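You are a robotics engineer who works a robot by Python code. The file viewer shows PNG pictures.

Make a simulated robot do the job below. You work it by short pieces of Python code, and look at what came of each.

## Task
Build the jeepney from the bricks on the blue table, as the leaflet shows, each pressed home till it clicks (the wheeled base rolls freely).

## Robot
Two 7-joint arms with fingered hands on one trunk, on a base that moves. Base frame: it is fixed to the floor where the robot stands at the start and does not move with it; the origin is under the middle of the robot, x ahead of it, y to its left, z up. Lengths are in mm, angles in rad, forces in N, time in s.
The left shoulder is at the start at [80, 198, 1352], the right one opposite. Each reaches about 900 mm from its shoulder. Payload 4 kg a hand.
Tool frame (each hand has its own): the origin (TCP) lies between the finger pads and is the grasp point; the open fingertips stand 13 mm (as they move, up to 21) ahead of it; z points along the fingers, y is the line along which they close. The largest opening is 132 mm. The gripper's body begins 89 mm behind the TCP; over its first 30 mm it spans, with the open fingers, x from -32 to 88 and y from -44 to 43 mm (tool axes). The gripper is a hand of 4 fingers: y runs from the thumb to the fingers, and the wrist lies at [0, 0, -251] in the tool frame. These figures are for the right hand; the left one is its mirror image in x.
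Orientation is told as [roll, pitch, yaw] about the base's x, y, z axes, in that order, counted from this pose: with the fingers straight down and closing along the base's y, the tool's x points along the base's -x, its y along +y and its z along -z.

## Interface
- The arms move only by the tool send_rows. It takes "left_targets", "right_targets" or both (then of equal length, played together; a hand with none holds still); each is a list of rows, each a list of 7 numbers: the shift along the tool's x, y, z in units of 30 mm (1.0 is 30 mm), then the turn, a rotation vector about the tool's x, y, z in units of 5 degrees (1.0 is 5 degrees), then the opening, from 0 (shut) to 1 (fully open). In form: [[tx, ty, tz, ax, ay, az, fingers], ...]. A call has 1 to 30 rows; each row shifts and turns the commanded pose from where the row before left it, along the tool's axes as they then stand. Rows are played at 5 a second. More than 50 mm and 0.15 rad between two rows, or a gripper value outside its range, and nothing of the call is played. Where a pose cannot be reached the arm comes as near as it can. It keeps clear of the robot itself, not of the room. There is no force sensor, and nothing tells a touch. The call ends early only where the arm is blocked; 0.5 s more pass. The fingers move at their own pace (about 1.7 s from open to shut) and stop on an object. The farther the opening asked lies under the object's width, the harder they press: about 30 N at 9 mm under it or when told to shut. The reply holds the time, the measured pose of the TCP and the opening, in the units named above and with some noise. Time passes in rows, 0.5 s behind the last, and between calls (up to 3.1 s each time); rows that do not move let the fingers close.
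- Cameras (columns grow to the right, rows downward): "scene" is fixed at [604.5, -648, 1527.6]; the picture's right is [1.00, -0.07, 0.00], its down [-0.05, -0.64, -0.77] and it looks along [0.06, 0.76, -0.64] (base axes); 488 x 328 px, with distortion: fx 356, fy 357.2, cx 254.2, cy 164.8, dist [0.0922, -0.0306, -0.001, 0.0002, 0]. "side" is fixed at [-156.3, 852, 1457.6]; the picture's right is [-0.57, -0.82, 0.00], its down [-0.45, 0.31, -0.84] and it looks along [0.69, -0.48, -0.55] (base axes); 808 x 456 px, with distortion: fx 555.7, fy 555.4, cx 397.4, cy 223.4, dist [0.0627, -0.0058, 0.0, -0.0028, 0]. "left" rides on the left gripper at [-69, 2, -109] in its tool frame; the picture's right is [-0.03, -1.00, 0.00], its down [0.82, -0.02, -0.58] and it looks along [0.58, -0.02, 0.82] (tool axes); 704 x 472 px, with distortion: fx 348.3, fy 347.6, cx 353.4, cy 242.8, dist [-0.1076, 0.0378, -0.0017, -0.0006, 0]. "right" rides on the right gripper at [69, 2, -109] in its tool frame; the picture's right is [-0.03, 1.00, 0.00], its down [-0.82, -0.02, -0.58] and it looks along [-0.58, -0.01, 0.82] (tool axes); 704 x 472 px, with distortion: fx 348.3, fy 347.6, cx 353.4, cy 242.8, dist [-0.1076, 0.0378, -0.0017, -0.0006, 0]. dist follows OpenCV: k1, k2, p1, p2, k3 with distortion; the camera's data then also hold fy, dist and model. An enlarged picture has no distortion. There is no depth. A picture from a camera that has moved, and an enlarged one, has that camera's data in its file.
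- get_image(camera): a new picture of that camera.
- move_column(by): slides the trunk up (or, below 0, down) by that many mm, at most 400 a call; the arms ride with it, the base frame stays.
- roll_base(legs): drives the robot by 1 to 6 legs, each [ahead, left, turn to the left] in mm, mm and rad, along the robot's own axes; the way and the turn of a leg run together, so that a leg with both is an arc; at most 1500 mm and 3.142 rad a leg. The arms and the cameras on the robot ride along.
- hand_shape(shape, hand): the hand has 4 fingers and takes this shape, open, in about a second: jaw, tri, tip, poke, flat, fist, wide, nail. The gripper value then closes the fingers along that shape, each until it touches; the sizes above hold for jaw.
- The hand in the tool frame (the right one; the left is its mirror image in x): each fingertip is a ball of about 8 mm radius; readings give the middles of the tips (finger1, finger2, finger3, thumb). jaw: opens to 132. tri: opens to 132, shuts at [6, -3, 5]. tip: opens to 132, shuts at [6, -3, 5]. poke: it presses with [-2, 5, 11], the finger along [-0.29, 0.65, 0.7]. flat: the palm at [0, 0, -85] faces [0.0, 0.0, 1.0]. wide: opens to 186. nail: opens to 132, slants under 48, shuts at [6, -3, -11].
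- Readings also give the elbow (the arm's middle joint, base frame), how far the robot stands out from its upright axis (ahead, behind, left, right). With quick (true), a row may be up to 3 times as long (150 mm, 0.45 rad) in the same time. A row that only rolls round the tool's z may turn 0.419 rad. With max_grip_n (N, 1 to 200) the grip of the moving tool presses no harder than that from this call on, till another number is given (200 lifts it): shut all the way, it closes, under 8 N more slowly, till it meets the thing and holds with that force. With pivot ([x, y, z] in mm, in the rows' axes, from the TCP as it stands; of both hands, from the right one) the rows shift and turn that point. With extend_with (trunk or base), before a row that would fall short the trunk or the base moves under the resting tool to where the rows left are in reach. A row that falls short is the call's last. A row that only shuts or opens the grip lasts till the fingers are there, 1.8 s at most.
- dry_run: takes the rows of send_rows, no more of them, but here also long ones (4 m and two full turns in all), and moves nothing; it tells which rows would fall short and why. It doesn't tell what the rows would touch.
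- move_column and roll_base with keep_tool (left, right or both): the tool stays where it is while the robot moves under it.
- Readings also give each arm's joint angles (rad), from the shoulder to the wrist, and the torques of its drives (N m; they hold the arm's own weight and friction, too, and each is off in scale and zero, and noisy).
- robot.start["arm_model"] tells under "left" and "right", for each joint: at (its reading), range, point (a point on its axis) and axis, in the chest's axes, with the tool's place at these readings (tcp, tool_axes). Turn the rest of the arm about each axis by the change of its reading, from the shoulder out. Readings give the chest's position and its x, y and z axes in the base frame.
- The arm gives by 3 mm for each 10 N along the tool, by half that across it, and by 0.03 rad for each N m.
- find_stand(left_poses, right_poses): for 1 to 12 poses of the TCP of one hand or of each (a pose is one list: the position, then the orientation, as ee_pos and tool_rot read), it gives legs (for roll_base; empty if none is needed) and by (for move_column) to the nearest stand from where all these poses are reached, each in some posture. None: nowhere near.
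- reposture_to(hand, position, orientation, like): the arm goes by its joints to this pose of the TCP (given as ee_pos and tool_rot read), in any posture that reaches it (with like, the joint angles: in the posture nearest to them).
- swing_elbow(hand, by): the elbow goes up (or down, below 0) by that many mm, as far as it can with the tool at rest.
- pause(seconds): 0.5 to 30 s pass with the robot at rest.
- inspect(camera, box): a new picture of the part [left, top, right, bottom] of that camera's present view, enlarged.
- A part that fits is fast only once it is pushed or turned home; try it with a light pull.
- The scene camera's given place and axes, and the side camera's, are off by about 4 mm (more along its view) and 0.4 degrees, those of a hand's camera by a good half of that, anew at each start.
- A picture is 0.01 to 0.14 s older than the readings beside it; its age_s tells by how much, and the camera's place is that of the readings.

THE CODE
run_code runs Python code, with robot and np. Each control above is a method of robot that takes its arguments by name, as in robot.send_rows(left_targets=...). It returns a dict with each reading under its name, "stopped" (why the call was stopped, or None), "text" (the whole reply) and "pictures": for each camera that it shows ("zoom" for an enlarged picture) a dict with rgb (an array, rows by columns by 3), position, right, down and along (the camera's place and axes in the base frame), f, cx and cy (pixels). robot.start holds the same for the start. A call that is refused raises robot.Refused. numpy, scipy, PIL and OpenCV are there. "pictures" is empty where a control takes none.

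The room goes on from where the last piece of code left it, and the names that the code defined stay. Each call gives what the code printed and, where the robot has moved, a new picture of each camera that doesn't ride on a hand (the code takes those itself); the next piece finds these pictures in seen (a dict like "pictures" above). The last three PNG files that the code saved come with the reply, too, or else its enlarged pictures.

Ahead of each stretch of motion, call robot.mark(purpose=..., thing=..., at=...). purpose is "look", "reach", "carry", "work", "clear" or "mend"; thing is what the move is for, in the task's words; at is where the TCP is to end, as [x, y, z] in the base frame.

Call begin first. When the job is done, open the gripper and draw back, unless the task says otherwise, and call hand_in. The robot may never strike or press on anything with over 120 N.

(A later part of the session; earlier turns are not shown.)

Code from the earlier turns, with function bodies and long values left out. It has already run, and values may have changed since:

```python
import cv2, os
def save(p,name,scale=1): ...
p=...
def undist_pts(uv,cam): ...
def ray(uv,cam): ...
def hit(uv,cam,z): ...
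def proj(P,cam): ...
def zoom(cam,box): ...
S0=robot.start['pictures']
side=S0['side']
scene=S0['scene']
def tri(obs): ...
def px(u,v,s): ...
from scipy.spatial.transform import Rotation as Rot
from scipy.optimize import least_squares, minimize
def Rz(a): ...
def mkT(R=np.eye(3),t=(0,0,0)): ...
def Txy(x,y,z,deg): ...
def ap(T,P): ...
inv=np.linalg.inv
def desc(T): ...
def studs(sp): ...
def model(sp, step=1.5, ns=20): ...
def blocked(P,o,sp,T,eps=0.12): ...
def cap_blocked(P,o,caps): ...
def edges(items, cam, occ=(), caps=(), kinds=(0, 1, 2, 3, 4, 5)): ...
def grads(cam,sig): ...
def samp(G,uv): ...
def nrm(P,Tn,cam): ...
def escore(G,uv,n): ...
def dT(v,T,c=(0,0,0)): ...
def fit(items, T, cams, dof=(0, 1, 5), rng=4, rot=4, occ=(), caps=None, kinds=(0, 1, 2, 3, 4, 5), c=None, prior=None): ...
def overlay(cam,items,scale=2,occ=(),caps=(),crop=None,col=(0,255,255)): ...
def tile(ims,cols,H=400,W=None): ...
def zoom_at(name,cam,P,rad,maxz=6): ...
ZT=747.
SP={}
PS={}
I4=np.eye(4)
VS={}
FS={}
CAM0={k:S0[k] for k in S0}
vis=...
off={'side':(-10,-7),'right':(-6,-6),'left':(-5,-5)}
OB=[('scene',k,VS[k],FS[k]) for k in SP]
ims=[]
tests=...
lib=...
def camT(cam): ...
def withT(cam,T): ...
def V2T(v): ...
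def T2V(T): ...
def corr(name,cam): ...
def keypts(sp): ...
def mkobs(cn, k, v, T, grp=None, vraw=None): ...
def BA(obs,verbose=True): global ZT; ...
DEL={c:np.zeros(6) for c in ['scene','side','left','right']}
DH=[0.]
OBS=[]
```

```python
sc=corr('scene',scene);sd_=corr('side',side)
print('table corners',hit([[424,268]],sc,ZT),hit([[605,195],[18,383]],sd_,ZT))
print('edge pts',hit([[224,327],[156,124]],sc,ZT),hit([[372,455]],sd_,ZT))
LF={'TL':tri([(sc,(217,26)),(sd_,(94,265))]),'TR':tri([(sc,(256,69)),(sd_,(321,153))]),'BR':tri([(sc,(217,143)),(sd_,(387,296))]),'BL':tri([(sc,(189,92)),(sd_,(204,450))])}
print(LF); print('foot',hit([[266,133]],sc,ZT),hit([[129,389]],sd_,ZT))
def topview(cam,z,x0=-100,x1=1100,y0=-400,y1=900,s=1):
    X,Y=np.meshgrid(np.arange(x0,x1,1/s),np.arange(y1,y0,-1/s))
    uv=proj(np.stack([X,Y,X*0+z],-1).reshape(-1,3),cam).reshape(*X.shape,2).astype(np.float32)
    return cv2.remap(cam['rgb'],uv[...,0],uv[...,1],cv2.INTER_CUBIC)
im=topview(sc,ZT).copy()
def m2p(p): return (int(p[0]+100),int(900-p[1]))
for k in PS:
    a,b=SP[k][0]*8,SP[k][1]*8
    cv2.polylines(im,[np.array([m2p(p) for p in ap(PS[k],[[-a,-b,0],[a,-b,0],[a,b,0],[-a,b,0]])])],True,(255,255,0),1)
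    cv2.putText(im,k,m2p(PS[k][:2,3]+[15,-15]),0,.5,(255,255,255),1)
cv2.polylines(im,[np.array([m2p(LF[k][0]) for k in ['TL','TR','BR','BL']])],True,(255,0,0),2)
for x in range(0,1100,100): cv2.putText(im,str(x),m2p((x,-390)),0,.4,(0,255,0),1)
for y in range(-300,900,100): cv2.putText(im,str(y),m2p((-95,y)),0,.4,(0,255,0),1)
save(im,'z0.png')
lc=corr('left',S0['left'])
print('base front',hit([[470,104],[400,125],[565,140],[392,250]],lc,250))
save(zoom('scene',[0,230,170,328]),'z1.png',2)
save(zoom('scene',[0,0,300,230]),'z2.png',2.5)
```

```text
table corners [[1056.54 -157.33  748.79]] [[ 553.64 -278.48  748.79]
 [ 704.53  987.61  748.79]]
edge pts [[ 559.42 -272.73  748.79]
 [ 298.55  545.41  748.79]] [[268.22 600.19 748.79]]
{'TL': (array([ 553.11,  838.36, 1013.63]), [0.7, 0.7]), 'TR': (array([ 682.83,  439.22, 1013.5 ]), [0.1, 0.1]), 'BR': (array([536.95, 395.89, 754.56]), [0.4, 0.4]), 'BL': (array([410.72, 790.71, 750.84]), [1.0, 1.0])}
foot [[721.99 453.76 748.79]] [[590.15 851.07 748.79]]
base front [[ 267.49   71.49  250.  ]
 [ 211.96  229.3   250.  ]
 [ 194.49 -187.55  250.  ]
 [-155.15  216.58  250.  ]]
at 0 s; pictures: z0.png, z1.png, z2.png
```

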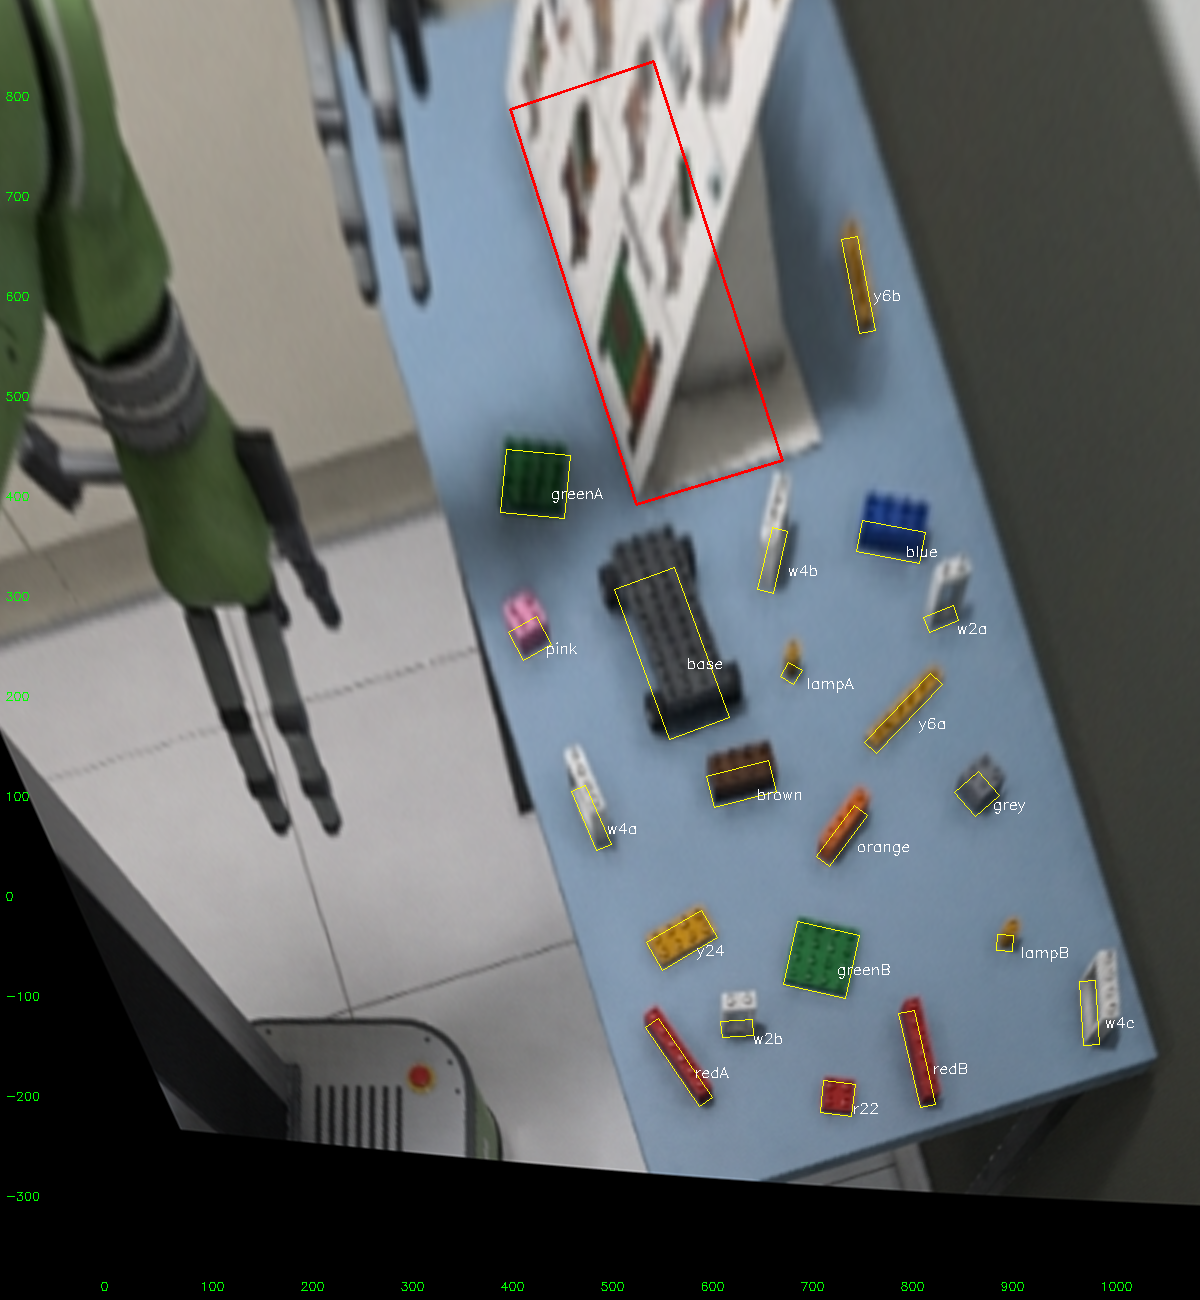

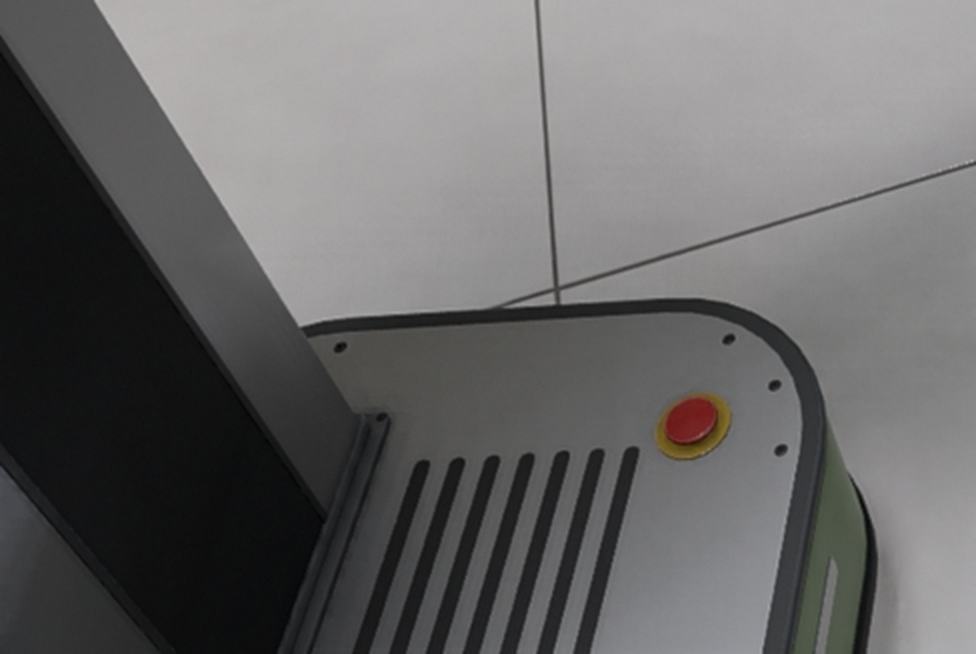

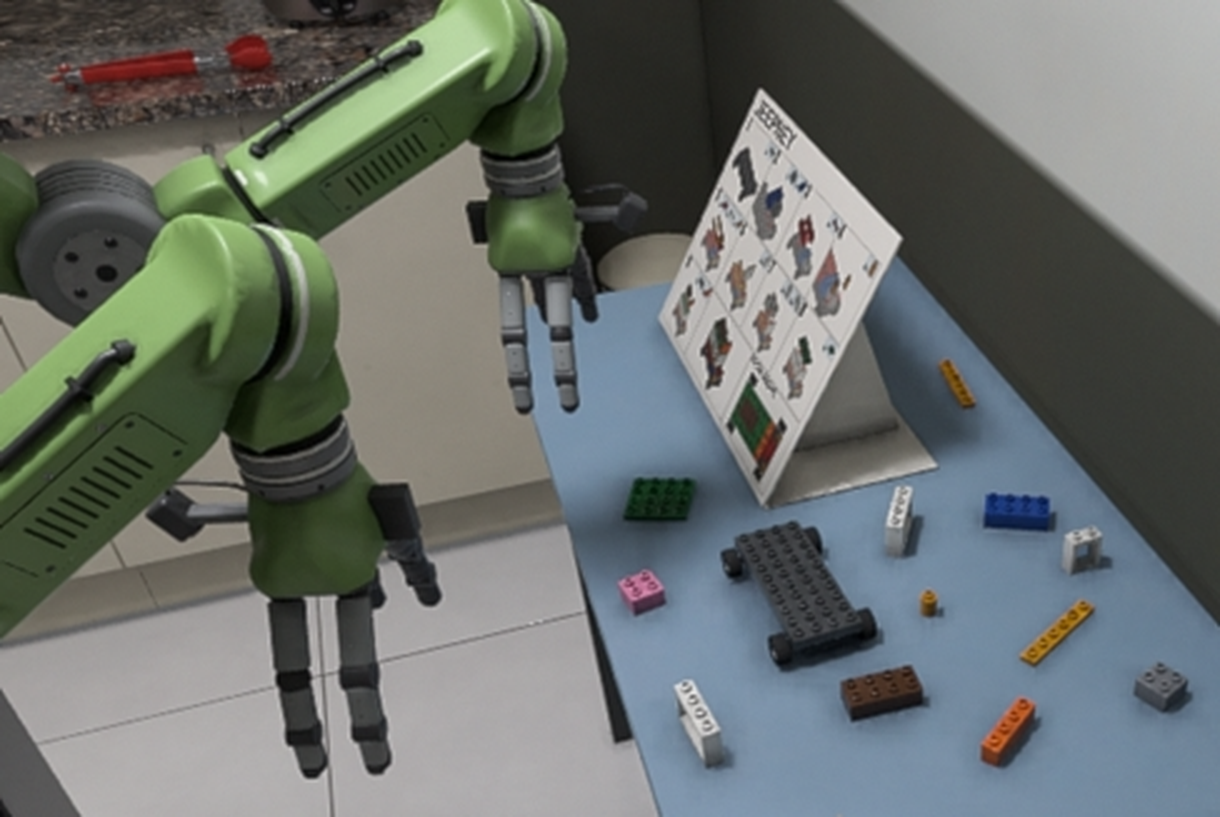

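```python
zb=zoom('left',[370,80,620,300]);save(zb,'z0.png',1.5)
zs=zoom('scene',[0,230,170,328])
save(zoom('side',[480,150,808,456]),'z1.png',1.5)
save(zoom('scene',[200,220,488,328]),'z2.png',2)
lcs=corr('left',S0['left'])
print('estop',tri([(lcs,(437,153)),(sc,(122,295))]))
print('col foot L',tri([(lcs,(421,223)),(corr('scene',zs),px(388,413,2))]))
for z in (200,250,300): print(z,hit([[421,223],[519,226]],lcs,z))
print(hit([[548,392]],sd_,0),hit([[178,208]],sc,0),hit([[287,131]],corr('right',S0['right']),0))
```

```text
estop (array([142.65, 129.38, 245.5 ]), [1.5, 1.5])
col foot L (array([-55.41, 145.25, 257.14]), [0.5, 0.5])
200 [[ -90.1   131.42  200.  ]
 [ -91.76 -171.84  200.  ]]
250 [[ -59.27  143.53  250.  ]
 [ -60.83 -142.4   250.  ]]
300 [[ -28.43  155.64  300.  ]
 [ -29.9  -112.97  300.  ]]
[[ 580.8  -256.51    0.  ]] [[254.78 803.61   0.  ]] [[ 573.97 -262.86    0.  ]]
at 0 s; pictures: z0.png, z1.png, z2.png
```

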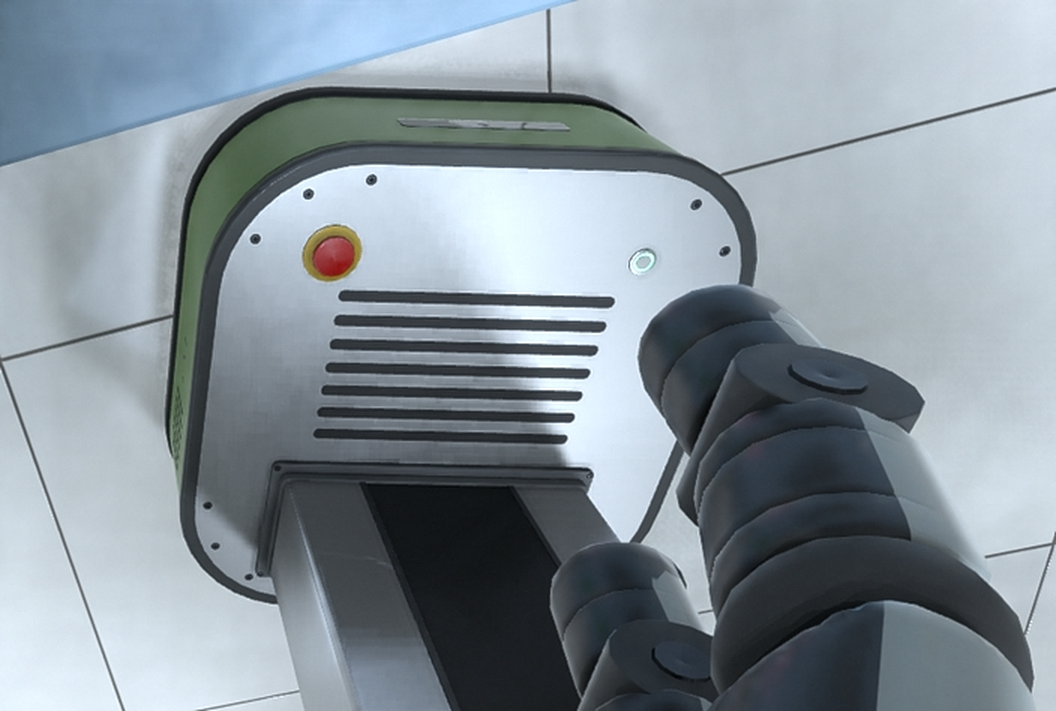

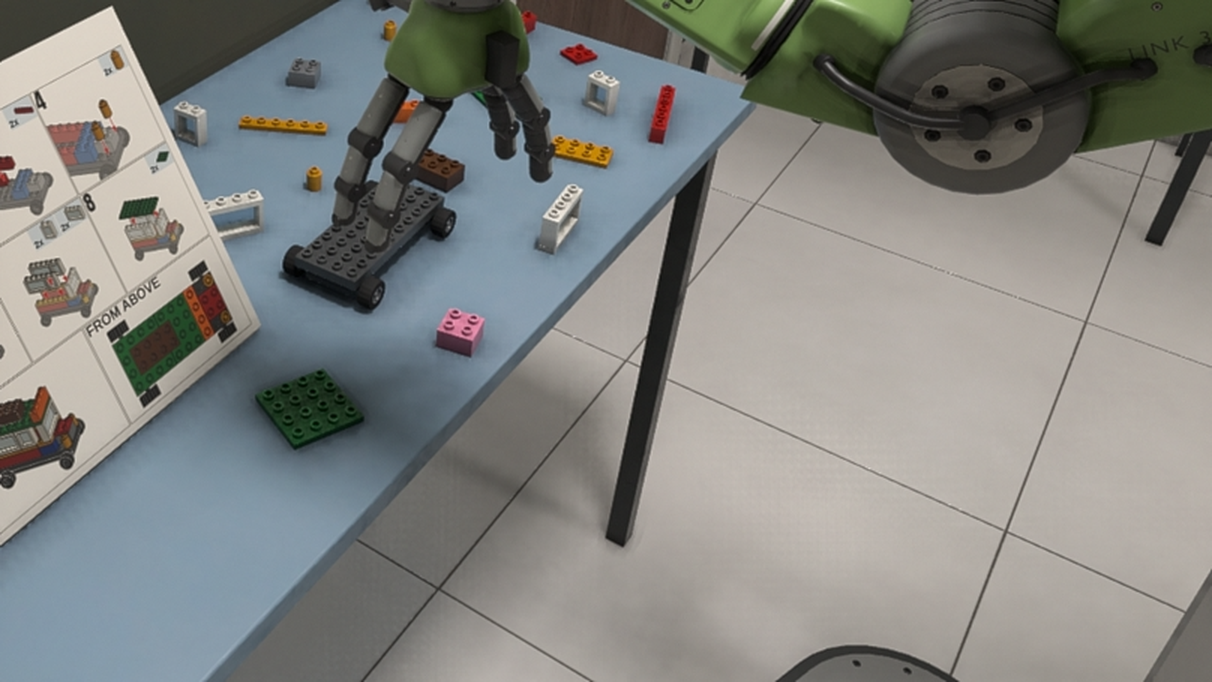

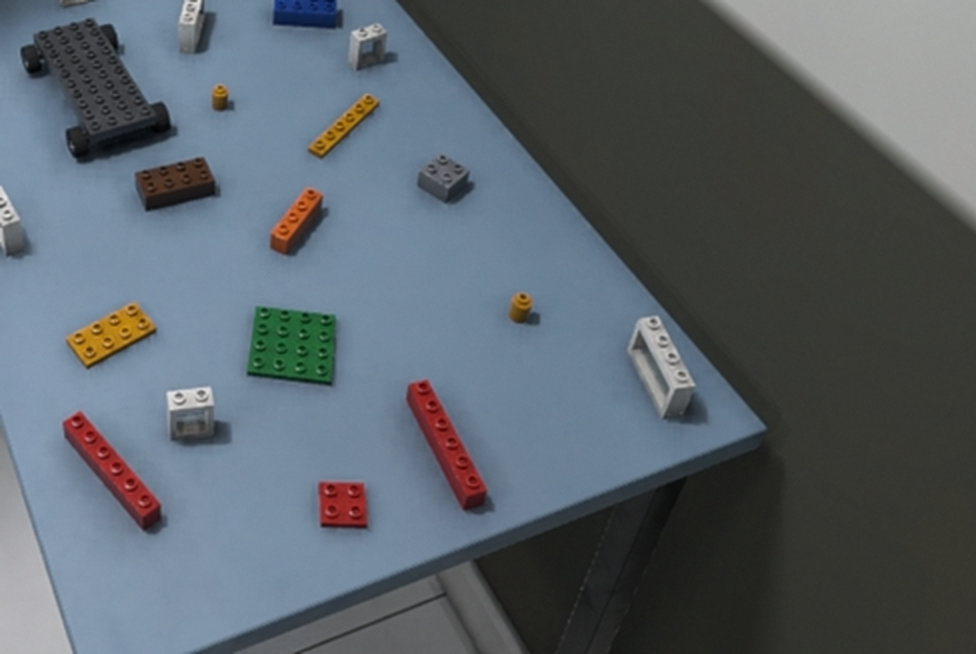

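```python
O_=np.array([553.6,-278.5]);U_=np.array([.9527,.304]);V_=np.array([-.304,.9527])
def uv_(p): p=np.array(p)[...,:2]-O_;return np.stack([p@U_,p@V_],-1)
def xy_(u,v): return O_+u*U_+v*V_
def findedge(cam,x,y0,y1):
    g=cam['rgb'][y0:y1,x-1:x+2].astype(float).mean((1,2));d=np.abs(np.diff(g));i=np.argmax(d);w=d[i-1:i+2]
    return (x,y0+i+.5+(w[2]-w[0])/w.sum())
a=[findedge(scene,360,5,60),findedge(scene,480,90,150)];b=[findedge(side,10,170,220),findedge(side,420,20,75)]
print(a,b)
n1=np.cross(*ray(a,sc));n2=np.cross(*ray(b,sd_));dl=np.cross(n1,n2);dl/=np.linalg.norm(dl)
p=np.linalg.solve(np.array([n1,n2,dl]),[n1@sc['position'],n2@sd_['position'],dl@np.array([800,300,1000])])
print(p,dl,uv_(p),uv_(p+500*dl),uv_(p-500*dl))
lib=r'''
AM=robot.start['arm_model']
def fk(h,q,full=False):
    m=AM[h];T=np.eye(4);pts=[];axs=[]
    for i in range(7):
        p=np.array(m['point'][i]);a=np.array(m['axis'][i]);a=a/np.linalg.norm(a)
        pts.append(ap(T,p));axs.append(T[:3,:3]@a)
        R=Rot.from_rotvec(a*(q[i]-m['at'][i])).as_matrix();T=T@mkT(R,p-R@p)
    T=T@mkT(np.array(m['tool_axes']).T,m['tcp'])
    return (T,np.array(pts),np.array(axs)) if full else T
def ik(h,Tg,q0,it=60):
    q=np.array(q0,float);rg=np.array(AM[h]['range']);lo,hi=rg[:,0]+.03,rg[:,1]-.03
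    for _ in range(it):
        T,p,a=fk(h,q,True);e=np.r_[(Tg[:3,3]-T[:3,3])/300,Rot.from_matrix(Tg[:3,:3]@T[:3,:3].T).as_rotvec()]
        if np.linalg.norm(e)<1e-4: break
        J=np.vstack([np.cross(a,T[:3,3]-p).T/300,a.T]);W=np.ones(7)
        for _2 in range(3):
            Jw=J*W;dq=W*(Jw.T@np.linalg.solve(Jw@Jw.T+1e-4*np.eye(6),e))
            bad=((q<=lo+1e-6)&(dq<0))|((q>=hi-1e-6)&(dq>0))
            if not bad.any(): break
            W[bad]=0
        q=np.clip(q+dq*min(1,.3/np.abs(dq).max()),lo,hi)
    return q,np.linalg.norm(e)
R0=np.diag([-1.,1,-1])
def rpy2R(r): return Rot.from_euler('xyz',r).as_matrix()@R0
def R2rpy(R): return Rot.from_matrix(R@R0.T).as_euler('xyz')
def toolT(p,yaw): return mkT(Rz(np.radians(yaw))@R0,p)
def measT(r,h): return mkT(rpy2R(r[h+'_tool_rot']),r[h+'_ee_pos'])
def chestT(r): return mkT(np.array(r['chest axes']).T,r['chest position'])
'''
open('lib3.py','w').write(lib);exec(lib)
for h in ('left','right'):
    print(desc(chestT(robot.start)@fk(h,robot.start[h+'_joint angles'])),desc(measT(robot.start,h)))
    print(inv(measT(robot.start,h))@camT(S0[h]))
for k in PS: print(k,uv_(PS[k][:3,3]).round())
```

```text
Traceback (most recent call last):
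  File "code15", line 7, in <module>
    a=[findedge(scene,360,5,60),findedge(scene,480,90,150)];b=[findedge(side,10,170,220),findedge(side,420,20,75)]
                                                               ~~~~~~~~^^^^^^^^^^^^^^^^^
  File "code15", line 6, in findedge
    return (x,y0+i+.5+(w[2]-w[0])/w.sum())
                       ~^^^
IndexError: index 2 is out of bounds for axis 0 with size 2
at 0 s; pictures: none, as the robot has not moved
```

```python
a=[findedge(scene,300,5,60),findedge(scene,480,100,200)];b=[findedge(side,10,170,260),findedge(side,420,20,90)]
print(a,b)
n1=np.cross(*ray(a,sc));n2=np.cross(*ray(b,sd_));dl=np.cross(n1,n2);dl/=np.linalg.norm(dl)
p=np.linalg.solve(np.array([n1,n2,dl]),[n1@sc['position'],n2@sd_['position'],dl@np.array([800,300,1000])])
print(p,dl,uv_(p),uv_(p+500*dl),uv_(p-500*dl))
lib=r'''
AM=robot.start['arm_model']
def fk(h,q,full=False):
    m=AM[h];T=np.eye(4);pts=[];axs=[]
    for i in range(7):
        p=np.array(m['point'][i]);a=np.array(m['axis'][i]);a=a/np.linalg.norm(a)
        pts.append(ap(T,p));axs.append(T[:3,:3]@a)
        R=Rot.from_rotvec(a*(q[i]-m['at'][i])).as_matrix();T=T@mkT(R,p-R@p)
    T=T@mkT(np.array(m['tool_axes']).T,m['tcp'])
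    return (T,np.array(pts),np.array(axs)) if full else T
def ik(h,Tg,q0,it=60):
    q=np.array(q0,float);rg=np.array(AM[h]['range']);lo,hi=rg[:,0]+.03,rg[:,1]-.03
    for _ in range(it):
        T,p,a=fk(h,q,True);e=np.r_[(Tg[:3,3]-T[:3,3])/300,Rot.from_matrix(Tg[:3,:3]@T[:3,:3].T).as_rotvec()]
        if np.linalg.norm(e)<1e-4: break
        J=np.vstack([np.cross(a,T[:3,3]-p).T/300,a.T]);W=np.ones(7)
        for _2 in range(3):
            Jw=J*W;dq=W*(Jw.T@np.linalg.solve(Jw@Jw.T+1e-4*np.eye(6),e))
            bad=((q<=lo+1e-6)&(dq<0))|((q>=hi-1e-6)&(dq>0))
            if not bad.any(): break
            W[bad]=0
        q=np.clip(q+dq*min(1,.3/np.abs(dq).max()),lo,hi)
    return q,np.linalg.norm(e)
R0=np.diag([-1.,1,-1])
def rpy2R(r): return Rot.from_euler('xyz',r).as_matrix()@R0
def R2rpy(R): return Rot.from_matrix(R@R0.T).as_euler('xyz')
def toolT(p,yaw): return mkT(Rz(np.radians(yaw))@R0,p)
def measT(r,h): return mkT(rpy2R(r[h+'_tool_rot']),r[h+'_ee_pos'])
def chestT(r): return mkT(np.array(r['chest axes']).T,r['chest position'])
'''
open('lib3.py','w').write(lib);exec(lib)
np.set_printoptions(precision=3)
for h in ('left','right'):
    print(desc(chestT(robot.start)@fk(h,robot.start[h+'_joint angles'])),desc(measT(robot.start,h)))
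    print(inv(measT(robot.start,h))@camT(S0[h]))
np.set_printoptions(precision=2)
for k in PS: print(k,uv_(PS[k][:3,3]).round())
```

```text
Traceback (most recent call last):
  File "code16", line 1, in <module>
    a=[findedge(scene,300,5,60),findedge(scene,480,100,200)];b=[findedge(side,10,170,260),findedge(side,420,20,90)]
                                ~~~~~~~~^^^^^^^^^^^^^^^^^^^
  File "code15", line 6, in findedge
    return (x,y0+i+.5+(w[2]-w[0])/w.sum())
                       ~^^^
IndexError: index 2 is out of bounds for axis 0 with size 2
at 0 s; pictures: none, as the robot has not moved
```

```python
def findedge(cam,x,y0,y1):
    g=cam['rgb'][y0:y1,x-1:x+2].astype(float).mean((1,2));d=np.abs(np.diff(g));i=np.argmax(d[2:-2])+2;w=d[i-2:i+3]
    return (x,y0+i+.5+(w*np.arange(-2,3)).sum()/w.sum())
a=[findedge(scene,290,0,80),findedge(scene,470,100,240)];b=[findedge(side,10,170,260),findedge(side,420,20,90)]
print(a,b)
n1=np.cross(*ray(a,sc));n2=np.cross(*ray(b,sd_));dl=np.cross(n1,n2);dl/=np.linalg.norm(dl)
p=np.linalg.solve(np.array([n1,n2,dl]),[n1@sc['position'],n2@sd_['position'],dl@np.array([800,300,1000])])
print(p,dl,uv_(p),uv_(p+500*dl),uv_(p-500*dl))
lib=r'''
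AM=robot.start['arm_model']
def fk(h,q,full=False):
    m=AM[h];T=np.eye(4);pts=[];axs=[]
    for i in range(7):
        p=np.array(m['point'][i]);a=np.array(m['axis'][i]);a=a/np.linalg.norm(a)
        pts.append(ap(T,p));axs.append(T[:3,:3]@a)
        R=Rot.from_rotvec(a*(q[i]-m['at'][i])).as_matrix();T=T@mkT(R,p-R@p)
    T=T@mkT(np.array(m['tool_axes']).T,m['tcp'])
    return (T,np.array(pts),np.array(axs)) if full else T
def ik(h,Tg,q0,it=60):
    q=np.array(q0,float);rg=np.array(AM[h]['range']);lo,hi=rg[:,0]+.03,rg[:,1]-.03
    for _ in range(it):
        T,p,a=fk(h,q,True);e=np.r_[(Tg[:3,3]-T[:3,3])/300,Rot.from_matrix(Tg[:3,:3]@T[:3,:3].T).as_rotvec()]
        if np.linalg.norm(e)<1e-4: break
        J=np.vstack([np.cross(a,T[:3,3]-p).T/300,a.T]);W=np.ones(7)
        for _2 in range(3):
            Jw=J*W;dq=W*(Jw.T@np.linalg.solve(Jw@Jw.T+1e-4*np.eye(6),e))
            bad=((q<=lo+1e-6)&(dq<0))|((q>=hi-1e-6)&(dq>0))
            if not bad.any(): break
            W[bad]=0
        q=np.clip(q+dq*min(1,.3/np.abs(dq).max()),lo,hi)
    return q,np.linalg.norm(e)
R0=np.diag([-1.,1,-1])
def rpy2R(r): return Rot.from_euler('xyz',r).as_matrix()@R0
def R2rpy(R): return Rot.from_matrix(R@R0.T).as_euler('xyz')
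def toolT(p,yaw): return mkT(Rz(np.radians(yaw))@R0,p)
def measT(r,h): return mkT(rpy2R(r[h+'_tool_rot']),r[h+'_ee_pos'])
def chestT(r): return mkT(np.array(r['chest axes']).T,r['chest position'])
'''
open('lib3.py','w').write(lib);exec(lib)
np.set_printoptions(precision=3)
for h in ('left','right'):
    print(desc(chestT(robot.start)@fk(h,robot.start[h+'_joint angles'])),desc(measT(robot.start,h)))
    print(inv(measT(robot.start,h))@camT(S0[h]))
np.set_printoptions(precision=2)
for k in PS: print(k,uv_(PS[k][:3,3]).round())
```

```text
[(290, np.float64(45.1951871657754)), (470, np.float64(195.13838383838385))] [(10, np.float64(225.4576837416481)), (420, np.float64(63.07259158751696))]
[925.11 337.38 999.57] [ 0.29 -0.96  0.01] [541.17 473.8 ] [531.88 -26.12] [550.45 973.72]
[377.923 341.595 967.61  179.879  -0.085 179.972] [378.9   342.3   968.4   179.885   0.057 179.943]
[[  -0.024    0.816    0.578  -70.309]
 [  -1.      -0.019   -0.015   -0.513]
 [  -0.001   -0.578    0.816 -108.631]
 [   0.       0.       0.       1.   ]]
[314.081 -45.517 968.335 179.936   0.001 179.982] [ 315.6    -45.     968.2   -179.943    0.     180.   ]
[[  -0.026   -0.817   -0.577   70.   ]
 [   1.      -0.022   -0.015    0.79 ]
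 [  -0.      -0.577    0.817 -109.801]
 [   0.       0.       0.       1.   ]]
base [177. 495.]
greenA [ 98. 698.]
pink [ 47. 552.]
w4a [ 50. 362.]
w4b [301. 552.]
blue [419. 534.]
w2a [444. 446.]
lampA [285. 439.]
y6a [380. 367.]
brown [204. 349.]
orange [283. 269.]
y24 [ 99. 218.]
greenB [226. 157.]
lampB [406. 118.]
w2b [126. 118.]
redA [ 59. 102.]
redB [288.  34.]
r22 [200.  20.]
y6b [467. 789.]
grey [425. 268.]
w4c [465.  25.]
at 0 s; pictures: none, as the robot has not moved
```

```python
LT=[LF[k][0] for k in ['TL','TR','BR','BL']]
def dist_leaf(P):
    o=LT[2];ex=LT[3]-o;ey=LT[1]-o;lx=np.linalg.norm(ex);ly=np.linalg.norm(ey);ex=ex/lx;ey=ey/ly
    d=np.atleast_2d(P)-o;q=o+np.clip(d@ex,0,lx)[:,None]*ex+np.clip(d@ey,0,ly)[:,None]*ey
    return np.linalg.norm(np.atleast_2d(P)-q,axis=1)
def planar(r,dz):
    # all planar postures reaching horizontal r, drop dz ; returns forearm elevation range
    out=[]
    L1,L2,L3=167.9,171.8,207.5/ (207.5/207.5)
    return out
m=AM['left'];T,p,a=fk('left',m['at'],True);print([np.linalg.norm(p[i+1]-p[i]) for i in (1,2)],np.linalg.norm(p[5]-p[3]))
def postures(h,Tg,n=12):
    res=[]
    for j3 in np.linspace(-.4,1.6,n):
        q0=np.array(AM[h]['at']);q0[2]=j3;q0[3]=1.0;q0[1]=0;q0[6]=0
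        q,e=ik(h,Tg,q0)
        if e<1e-3: res.append(q)
    return res
for (u0,v0,th,zc) in [(-130,400,17.7,1290),(-100,400,17.7,1330),(-100,430,17.7,1351),(-60,430,17.7,1390),(-30,450,17.7,1425),(-60,450,5,1425),(-80,430,0,1400)]:
    C=Txy(*xy_(u0,v0),zc,th);print((u0,v0,th,zc),xy_(u0,v0))
    Tg=toolT([*PS['y6b'][:2,3],ZT+13],-79)
    qs=postures('left',inv(C)@Tg);cl=[]
    for q in qs:
        _,p,_=fk('left',q,True);p=ap(C,p);cl.append(dist_leaf(np.linspace(p[3],p[5],40)).min())
    print('  y6b',np.round(cl))
    s=''
    for h,ks in (('right',['w4c','grey','w2a','w4a','redA','y24','base','blue']),('left',['base','blue','greenA','y6b'])):
        sh=ap(C,AM[h]['point'][1])
        for k in ks: s+=f" {h[0]}:{k} {np.linalg.norm(np.r_[PS[k][:2,3],ZT+264]-sh):.0f}"
    print(s)
```

```text
[np.float64(167.88743252548716), np.float64(171.8056169046868)] 307.2201979037186
(-130, 400, 17.7, 1290) [308.15  63.06]
  y6b [21. 22. 21. 22. 24. 25. 26. 27. 29. 31. 33. 34.]
 r:w4c 612 r:grey 555 r:w2a 618 r:w4a 336 r:redA 315 r:y24 316 r:base 463 r:blue 640 l:base 374 l:blue 550 l:greenA 331 l:y6b 618
(-100, 400, 17.7, 1330) [336.73  72.18]
  y6b [28. 28. 28. 29. 30. 31. 32. 33. 35. 36. 38. 40.]
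 r:w4c 607 r:grey 552 r:w2a 614 r:w4a 363 r:redA 342 r:y24 340 r:base 475 r:blue 637 l:base 388 l:blue 547 l:greenA 354 l:y6b 613
(-100, 430, 17.7, 1351) [327.61 100.76]
  y6b [34. 34. 34. 35. 36. 37. 38. 39. 40. 42. 43. 45.]
 r:w4c 628 r:grey 561 r:w2a 614 r:w4a 370 r:redA 371 r:y24 359 r:base 472 r:blue 633 l:base 414 l:blue 563 l:greenA 366 l:y6b 616
(-60, 430, 17.7, 1390) [365.72 112.92]
  y6b [40. 40. 41. 41. 42. 43. 43. 45. 46. 47. 49. 51.]
 r:w4c 620 r:grey 556 r:w2a 607 r:w4a 400 r:redA 401 r:y24 386 r:base 486 r:blue 628 l:base 430 l:blue 558 l:greenA 392 l:y6b 608
(-30, 450, 17.7, 1425) [388.22 141.09]
  y6b [48. 48. 48. 49. 49. 50. 51. 52. 53. 54. 56. 57.]
 r:w4c 628 r:grey 558 r:w2a 603 r:w4a 427 r:redA 439 r:y24 417 r:base 495 r:blue 622 l:base 458 l:blue 566 l:greenA 419 l:y6b 604
(-60, 450, 5, 1425) [359.64 131.97]
  y6b [48. 48. 48. 49. 49. 50. 51. 52. 53. 54. 56. 57.]
 r:w4c 677 r:grey 612 r:w2a 659 r:w4a 437 r:redA 443 r:y24 432 r:base 526 r:blue 675 l:base 448 l:blue 555 l:greenA 421 l:y6b 602
(-80, 430, 0, 1400) [346.66 106.84]
  y6b [40. 41. 41. 42. 42. 43. 44. 45. 46. 48. 50. 51.]
 r:w4c 684 r:grey 627 r:w2a 679 r:w4a 429 r:redA 423 r:y24 421 r:base 534 r:blue 697 l:base 418 l:blue 535 l:greenA 404 l:y6b 598
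at 0 s; pictures: none, as the robot has not moved
```

```python
def armoverlay(cam,r,h,scale=1.5):
    im=cv2.resize(cam['rgb'],None,fx=scale,fy=scale,interpolation=cv2.INTER_CUBIC)
    T,p,a=fk(h,r[h+'_joint angles'],True);C=chestT(r);P=ap(C,np.vstack([p[1:],T[:3,3]]))
    uv=(proj(P,cam)+.5)*scale
    cv2.polylines(im,[uv.astype(int)],False,(255,0,0),1)
    for Q,q in zip(P,uv):
        d=(Q-cam['position'])@cam['along'];cv2.circle(im,tuple(q.astype(int)),int(40/d*cam['f']*scale),(255,255,0),1)
    return im
save(armoverlay(corr('side',zoom('side',[420,0,808,280])),robot.start,'left'),'z0.png')
save(armoverlay(corr('scene',zoom('scene',[0,0,210,140])),robot.start,'left',2.5),'z1.png')
```

```text
at 0 s; pictures: z0.png, z1.png
```

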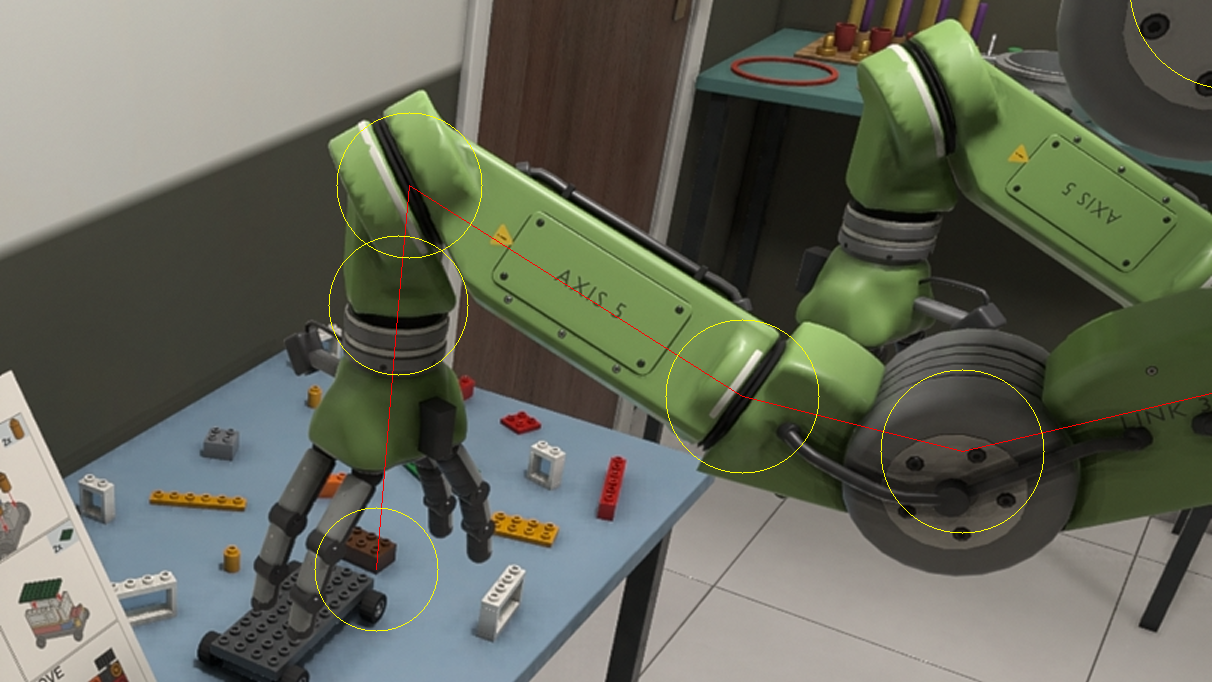

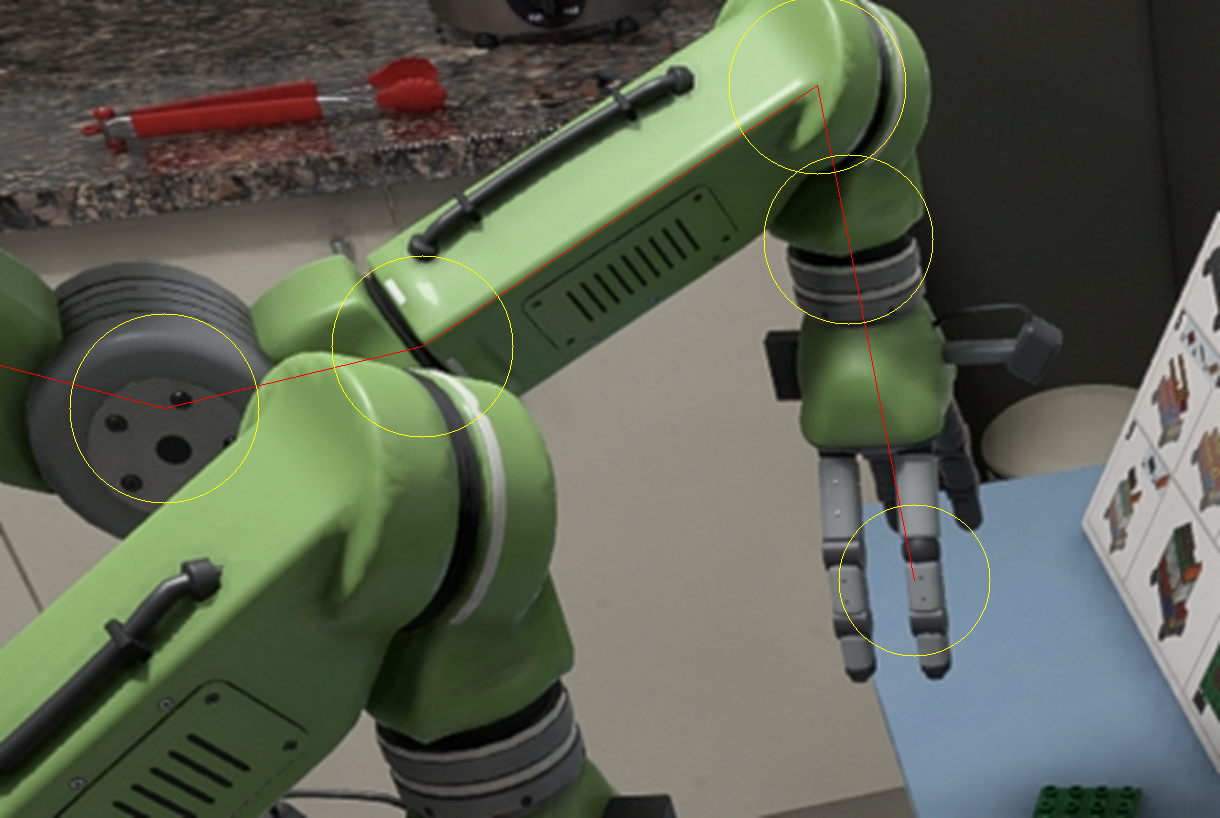

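```python
lib=r'''
from scipy.spatial.transform import Slerp
LAST={'r':robot.start}
CMD={h:toolT(robot.start[h+'_ee_pos'],0) for h in('left','right')};OPEN={'left':1.,'right':1.}
LOG=[]
def note(r):
    LAST['r']=r;LOG.append({k:v for k,v in r.items() if k not in('pictures','text')})
    if r.get('stopped'): print('STOPPED:',r['stopped'])
    return r
def yawof(T): return np.degrees(R2rpy(T[:3,:3])[2])
def pd(T): return np.r_[T[:3,3],np.degrees(R2rpy(T[:3,:3]))]
def interp(A,B,s,spin=0):
    # spin: extra whole turns about the vertical (deg, multiple of 360)
    if spin==0: R=A[:3,:3]@Rot.from_rotvec(Rot.from_matrix(A[:3,:3].T@B[:3,:3]).as_rotvec()*s).as_matrix()
    return mkT(R,A[:3,3]*(1-s)+B[:3,3]*s)
def path(T0,wps,vmax=42.,wmax=.135,blend=30.,n=None,ease=True,vend=None):
    # dense polyline through wps, corners rounded, then resampled with easing
    Ts=[T0]+list(wps);D=[]
    segs=[]
    for A,B in zip(Ts[:-1],Ts[1:]):
        L=np.linalg.norm(B[:3,3]-A[:3,3]);a=Rot.from_matrix(A[:3,:3].T@B[:3,:3]).magnitude();segs.append((A,B,L,a))
    cut=[0]+[min(blend,.45*segs[i][2],.45*segs[i+1][2]) for i in range(len(segs)-1)]+[0]
    for i,(A,B,L,a) in enumerate(segs):
        s0=cut[i]/L if L>1e-9 else 0;s1=1-(cut[i+1]/L if L>1e-9 else 0)
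        for s in np.linspace(s0,s1,40): D.append(interp(A,B,s))
        if i<len(segs)-1 and cut[i+1]>0:
            P0=D[-1];C=segs[i+1];P2=interp(C[0],C[1],cut[i+1]/C[2])
            for s in np.linspace(0,1,14)[1:-1]: D.append(interp(interp(P0,B,s),interp(B,P2,s),s))
    c=[0]
    for A,B in zip(D[:-1],D[1:]):
        c.append(c[-1]+max(np.linalg.norm(B[:3,3]-A[:3,3])/vmax,Rot.from_matrix(A[:3,:3].T@B[:3,:3]).magnitude()/wmax,1e-9))
    c=np.array(c);tot=c[-1]
    def prof(n):
        w=np.ones(n)
        if ease and n>=4: w[0]=.5;w[-1]=.3;w[-2]=.65
        return w
    m=1
    while prof(m).sum()<tot-1e-6: m+=1
    if n is not None: m=max(m,n)
    w=prof(m);ss=np.cumsum(w)/w.sum()*tot;out=[]
    for s in ss:
        i=min(np.searchsorted(c,s,side='right')-1,len(D)-2);out.append(interp(D[i],D[i+1],min(1,(s-c[i])/(c[i+1]-c[i]))))
    out[-1]=Ts[-1];return out
def torows(T0,Ts,ops):
    rows=[]
    for T,o in zip(Ts,ops):
        v=T2V(inv(T0)@T);rows.append([*(v[:3]/30),*(v[3:]/5),float(o)]);T0=T
    return [[float(x) for x in r] for r in rows]
def play(P,O=None,**kw):
    # P: {hand: poses}, O: {hand: opening mm or list}
    O=O or {};n=max(len(v) for v in P.values());rows={};ops={}
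    for h in P:
        P[h]=list(P[h])+[P[h][-1]]*(n-len(P[h]));o=O.get(h)
        o=[OPEN[h]]*n if o is None else ([o/132]*n if np.isscalar(o) else [x/132 for x in o]+[o[-1]/132]*(n-len(o)))
        ops[h]=o;rows[h]=torows(CMD[h],P[h],o)
    for i in range(0,n,30):
        r=note(robot.send_rows(**{h+'_targets':rows[h][i:i+30] for h in P},**kw));j=min(i+30,n)-1
        for h in P: CMD[h]=P[h][j];OPEN[h]=ops[h][j]
        if r['stopped']: print(r['text']);break
    for h in P: print(h,'at',pd(measT(r,h)),'err',pd(measT(r,h))-pd(CMD[h]),'w',r[h+'_gripper_width'],'t',r['clock'])
    return r
def go(h,wps,op=None,kw={},**pk): return play({h:path(CMD[h],wps,**pk)},{h:op} if op is not None else None,**kw)
def spheres(h,q,C,op=40):
    T,p,a=fk(h,q,True);T=C@T;p=ap(C,p);s=1 if h=='right' else -1;S=[]
    for x in np.linspace(p[2],p[3],4): S.append((*x,62))
    for x in np.linspace(p[4],p[5],9): S.append((*x,42))
    S.append((*p[5],52))
    for z,r in((-215,42),(-180,38),(-145,42),(-110,48)): S.append((*ap(T,[0,0,z]),r))
    S.append((*ap(T,[s*45,0,-115]),16));S.append((*ap(T,[s*72,0,-115]),24))
    for sx in(-18,18):
        for sy in(-1,1):
            for z,y,r in((5,op/2+8,8),(-20,op/2+13,11),(-45,op/2*.7+22,12),(-70,op/2*.3+26,12)): S.append((*ap(T,[sx,sy*y,z]),r))
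    return np.array(S)
def check(P,C=None,q=None,op=40,verbose=True):
    r=LAST['r'];C=chestT(r) if C is None else C
    q=dict(q) if q else {h:np.array(r[h+'_joint angles']) for h in('left','right')}
    n=max(len(v) for v in P.values());w=dict(leaf=999,wall=999,arms=999,ik=0,j7=0)
    for i in range(n):
        for h in P:
            q[h],e=ik(h,inv(C)@P[h][min(i,len(P[h])-1)],q[h]);w['ik']=max(w['ik'],e*300);w['j7']=max(w['j7'],abs(q[h][6]))
        S={h:spheres(h,q[h],C,op) for h in q}
        for h in P:
            w['leaf']=min(w['leaf'],(dist_leaf(S[h][:,:3])-S[h][:,3]).min());w['wall']=min(w['wall'],(540-uv_(S[h][:,:3])[:,0]-S[h][:,3]).min())
        a,b=S['left'],S['right'];w['arms']=min(w['arms'],(np.linalg.norm(a[:,None,:3]-b[None,:,:3],axis=2)-a[:,None,3]-b[None,:,3]).min())
    if verbose: print({k:round(float(v),2) for k,v in w.items()},{h:q[h] for h in P})
    return q
'''
open('lib4.py','w').write(lib);exec(lib)
STA=Txy(*xy_(-110,390),0,17.7);print(STA[:3,3])
CA=STA@mkT(t=(0,0,1351.3))
Pp={'left':path(CMD['left'],[toolT([400,170,950],-28)]),'right':path(CMD['right'],[toolT([390,-150,950],10)])}
q=check(Pp)
bl=PS['blue'][:3,3];car=PS['base']
for y0,y1 in((-10.5,20),):
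    P1=path(STA@Pp['left'][-1],[toolT([bl[0],bl[1],860],y0),toolT([bl[0],bl[1],768],y0)])
    q1=check({'left':P1},CA,q)
    c=ap(car,[32,0,32+20]);P2=path(P1[-1],[toolT([bl[0],bl[1],860],y0),toolT(c+[0,0,50],y1),toolT(c,y1)])
    q2=check({'left':P2},CA,q1)
print(robot.dry_run(**{h+'_targets':torows(CMD[h],path(CMD[h],[Pp[h][-1]],n=8),[.5]*8) for h in Pp})['text'])
```

```text
[330.24  59.61   0.  ]
{'leaf': 220.65, 'wall': 430.05, 'arms': 216.18, 'ik': 0.01, 'j7': 2.17} {'left': array([-0.09, -0.75,  1.47,  1.22,  1.  , -2.52,  2.17]), 'right': array([-0.15, -0.69,  1.32,  1.37,  2.02,  2.66,  0.43])}
{'leaf': 38.06, 'wall': 33.06, 'arms': 214.24, 'ik': 0.01, 'j7': 2.14} {'left': array([-0.12,  0.09,  0.64,  0.76,  0.56, -1.79,  1.75])}
{'leaf': 63.0, 'wall': 33.06, 'arms': 144.8, 'ik': 0.02, 'j7': 2.81} {'left': array([-0.54, -0.9 ,  1.11,  1.35,  0.61, -1.9 ,  2.76])}
every row is in reach
left fingertips at the last pose, as now bent (base frame): [[450.0, 226.0, 945.0], [418.0, 243.0, 945.0], [349.0, 112.0, 945.0], [380.0, 95.0, 945.0]]
right fingertips at the last pose, as now bent (base frame): [[358.0, -81.0, 946.0], [393.0, -75.0, 946.0], [419.0, -220.0, 946.0], [383.0, -227.0, 946.0]]
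at 0 s; pictures: scene, side
```

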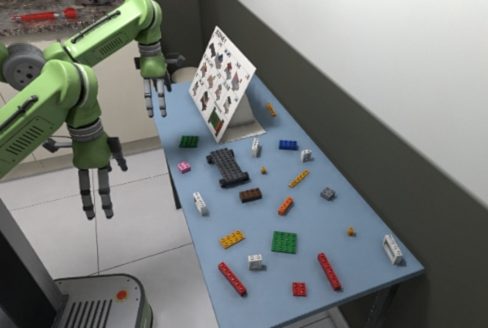

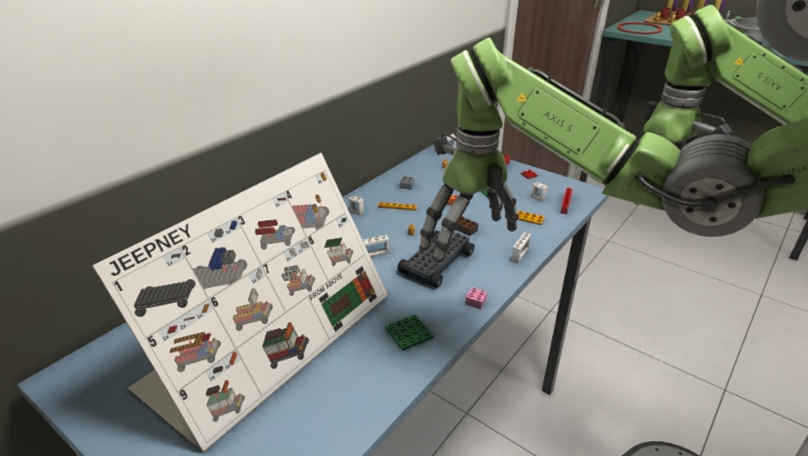

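```python
bl=PS['blue'][:3,3]
robot.mark(purpose='reach',thing='blue 2x4 brick',at=[float(bl[0]),float(bl[1]),768.])
Pp={'left':path(CMD['left'],[toolT([380,120,950],-110)]),'right':path(CMD['right'],[toolT([390,-160,950],20)])}
Pp['right']=path(CMD['right'],[toolT([390,-160,950],20)],n=len(Pp['left']))
check(Pp)
r=play(Pp,{'left':56,'right':56})
print(r['text'])
CAMP={}
for h in('left','right'):
    p=robot.get_image(camera=h)['pictures'][h];print(T2V(inv(CMD[h])@camT(p)),T2V(inv(measT(r,h))@camT(p)))
```

```text
{'leaf': 220.08, 'wall': 429.03, 'arms': 143.21, 'ik': 0.01, 'j7': 2.13} {'left': array([-0.25, -0.64,  1.22,  1.46,  1.22, -2.78,  1.12]), 'right': array([-0.12, -0.73,  1.38,  1.33,  2.07,  2.61,  0.27])}
STOPPED: stopped in row 6 (left hand): the arm was blocked (arm near the robot's body); the commanded pose is now the measured one
clock: 1.5
left_ee_pos: [377.5, 294.9, 963.9]
left_tool_rot: [0.007, 0.004, -0.412]
left_gripper_width: 59.5
left_shape: jaw
left_fingertips: [[-18.2, 36.2, 6.2], [18.0, 36.9, 6.0], [17.4, -37.0, 6.0], [-18.1, -39.4, 6.4]]
left_joint angles: [0.305, -0.735, 1.419, 1.332, 1.138, -2.698, 2.0]
left_joint torques: [0.05, 5.31, 10.07, 6.11, -0.08, 0.08, -0.01]
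left_elbow: [101.1, 205.2, 1117.5]
right_ee_pos: [330.5, -70.8, 964.6]
right_tool_rot: [0.001, 0.0, 0.075]
right_gripper_width: 59.9
right_shape: jaw
right_fingertips: [[17.4, 36.8, 4.7], [-18.4, 37.7, 4.9], [-18.3, -36.7, 5.0], [17.7, -38.8, 5.0]]
right_joint angles: [-0.466, -0.887, 1.431, 1.468, 1.995, 2.698, 0.815]
right_joint torques: [0.68, 3.68, 11.96, 7.01, -0.09, -0.07, -0.01]
right_elbow: [67.1, -203.0, 1117.8]
left joints allow a turn about the tool's z of: [5.061, 0.0]
right joints allow a turn about the tool's z of: [2.269, -4.014]
trunk travel left (down, up): [-759.0, 81.0]
robot x, y, heading: [-1.6, -0.4, 0.001]
stands out: [471.0, 275.0, 367.0, 332.0]
chest position: [1.8, 0.5, 1350.2]
chest axes: [[1.0, 0.0, -0.0009], [0.0, 1.0, -0.0006], [0.0009, 0.0006, 1.0]]
stopped in row 6 (left hand): the arm was blocked (arm near the robot's body); the commanded pose is now the measured one
left at [377.5  294.9  963.9    0.4    0.23 -23.61] err [ -2.5  174.9   13.9    0.4    0.23  86.39] w 59.5 t 1.5
right at [330.5  -70.8  964.6    0.06   0.     4.3 ] err [-59.5   89.2   14.6    0.06   0.   -15.7 ] w 59.9 t 1.5
clock: 1.5
left_ee_pos: [377.5, 294.9, 963.9]
left_tool_rot: [0.007, 0.004, -0.412]
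left_gripper_width: 59.5
left_shape: jaw
left_fingertips: [[-18.2, 36.2, 6.2], [18.0, 36.9, 6.0], [17.4, -37.0, 6.0], [-18.1, -39.4, 6.4]]
left_joint angles: [0.305, -0.735, 1.419, 1.332, 1.138, -2.698, 2.0]
left_joint torques: [0.05, 5.31, 10.07, 6.11, -0.08, 0.08, -0.01]
left_elbow: [101.1, 205.2, 1117.5]
right_ee_pos: [330.5, -70.8, 964.6]
right_tool_rot: [0.001, 0.0, 0.075]
right_gripper_width: 59.9
right_shape: jaw
right_fingertips: [[17.4, 36.8, 4.7], [-18.4, 37.7, 4.9], [-18.3, -36.7, 5.0], [17.7, -38.8, 5.0]]
right_joint angles: [-0.466, -0.887, 1.431, 1.468, 1.995, 2.698, 0.815]
right_joint torques: [0.68, 3.68, 11.96, 7.01, -0.09, -0.07, -0.01]
right_elbow: [67.1, -203.0, 1117.8]
left joints allow a turn about the tool's z of: [5.061, 0.0]
right joints allow a turn about the tool's z of: [2.269, -4.014]
trunk travel left (down, up): [-759.0, 81.0]
robot x, y, heading: [-1.6, -0.4, 0.001]
stands out: [471.0, 275.0, 367.0, 332.0]
chest position: [1.8, 0.5, 1350.2]
chest axes: [[1.0, 0.0, -0.0009], [0.0, 1.0, -0.0006], [0.0009, 0.0006, 1.0]]
stopped in row 6 (left hand): the arm was blocked (arm near the robot's body); the commanded pose is now the measured one
[ 159.65    8.83 -122.     -1.54   54.35 -169.71] [ -70.67    1.38 -108.38  -27.36   28.14  -88.42]
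[  91.96  123.93 -123.8   -24.31  -32.77  103.25] [  69.42    1.11 -109.2   -27.39  -28.03   88.2 ]
at 2 s; pictures: scene, side
```

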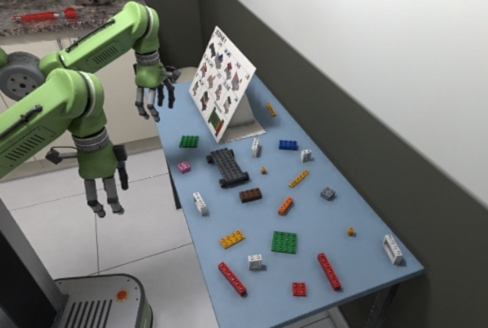

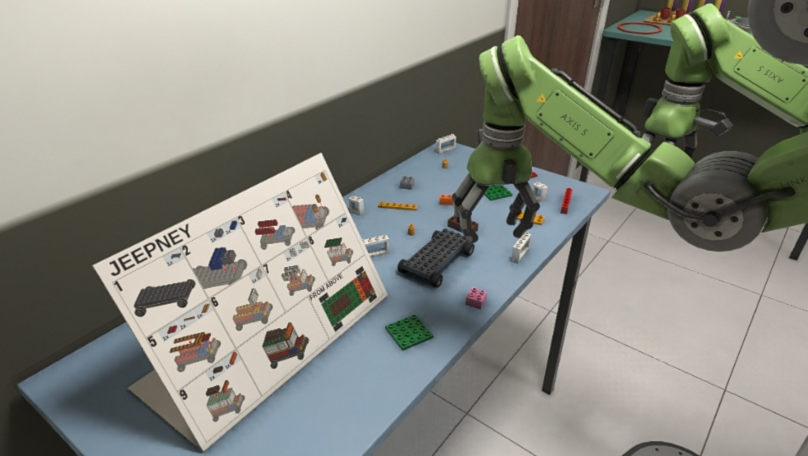

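```python
def resync(r=None,hands=('left','right')):
    r=r or LAST['r']
    for h in hands: CMD[h]=measT(r,h)
resync()
def dry(P,op=None,show=True):
    n=max(len(v) for v in P.values());rows={}
    for h in P:
        Ts=list(P[h])+[P[h][-1]]*(n-len(P[h]))
        if n>30: Ts=[Ts[int(round(i))] for i in np.linspace(n/30-1,n-1,30)]
        rows[h+'_targets']=torows(CMD[h],Ts,[OPEN[h] if op is None else op/132]*len(Ts))
    t=robot.dry_run(**rows)['text'];ok=t.startswith('every row is in reach')
    if show or not ok: print('DRY:',' | '.join(l for l in t.split('\n') if 'fingertips at' not in l))
    return ok
for tg,y in (([380,120,950],-110),([380,120,950],-24),([400,120,920],-110),([380,120,900],-110),([430,120,930],-110),([377,295,964],-110)):
    print(tg,y);dry({'left':path(CMD['left'],[toolT(tg,y)])})
dry({'right':path(CMD['right'],[toolT([390,-160,950],20)])})
save(zoom('side',[440,0,808,280]),'z0.png',1.5)
```

```text
[380, 120, 950] -110
DRY: every row is in reach
[380, 120, 950] -24
DRY: every row is in reach
[400, 120, 920] -110
DRY: every row is in reach
[380, 120, 900] -110
DRY: every row is in reach
[430, 120, 930] -110
DRY: every row is in reach
[377, 295, 964] -110
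DRY: every row is in reach
DRY: every row is in reach
at 2 s; pictures: scene, side, z0.png
```

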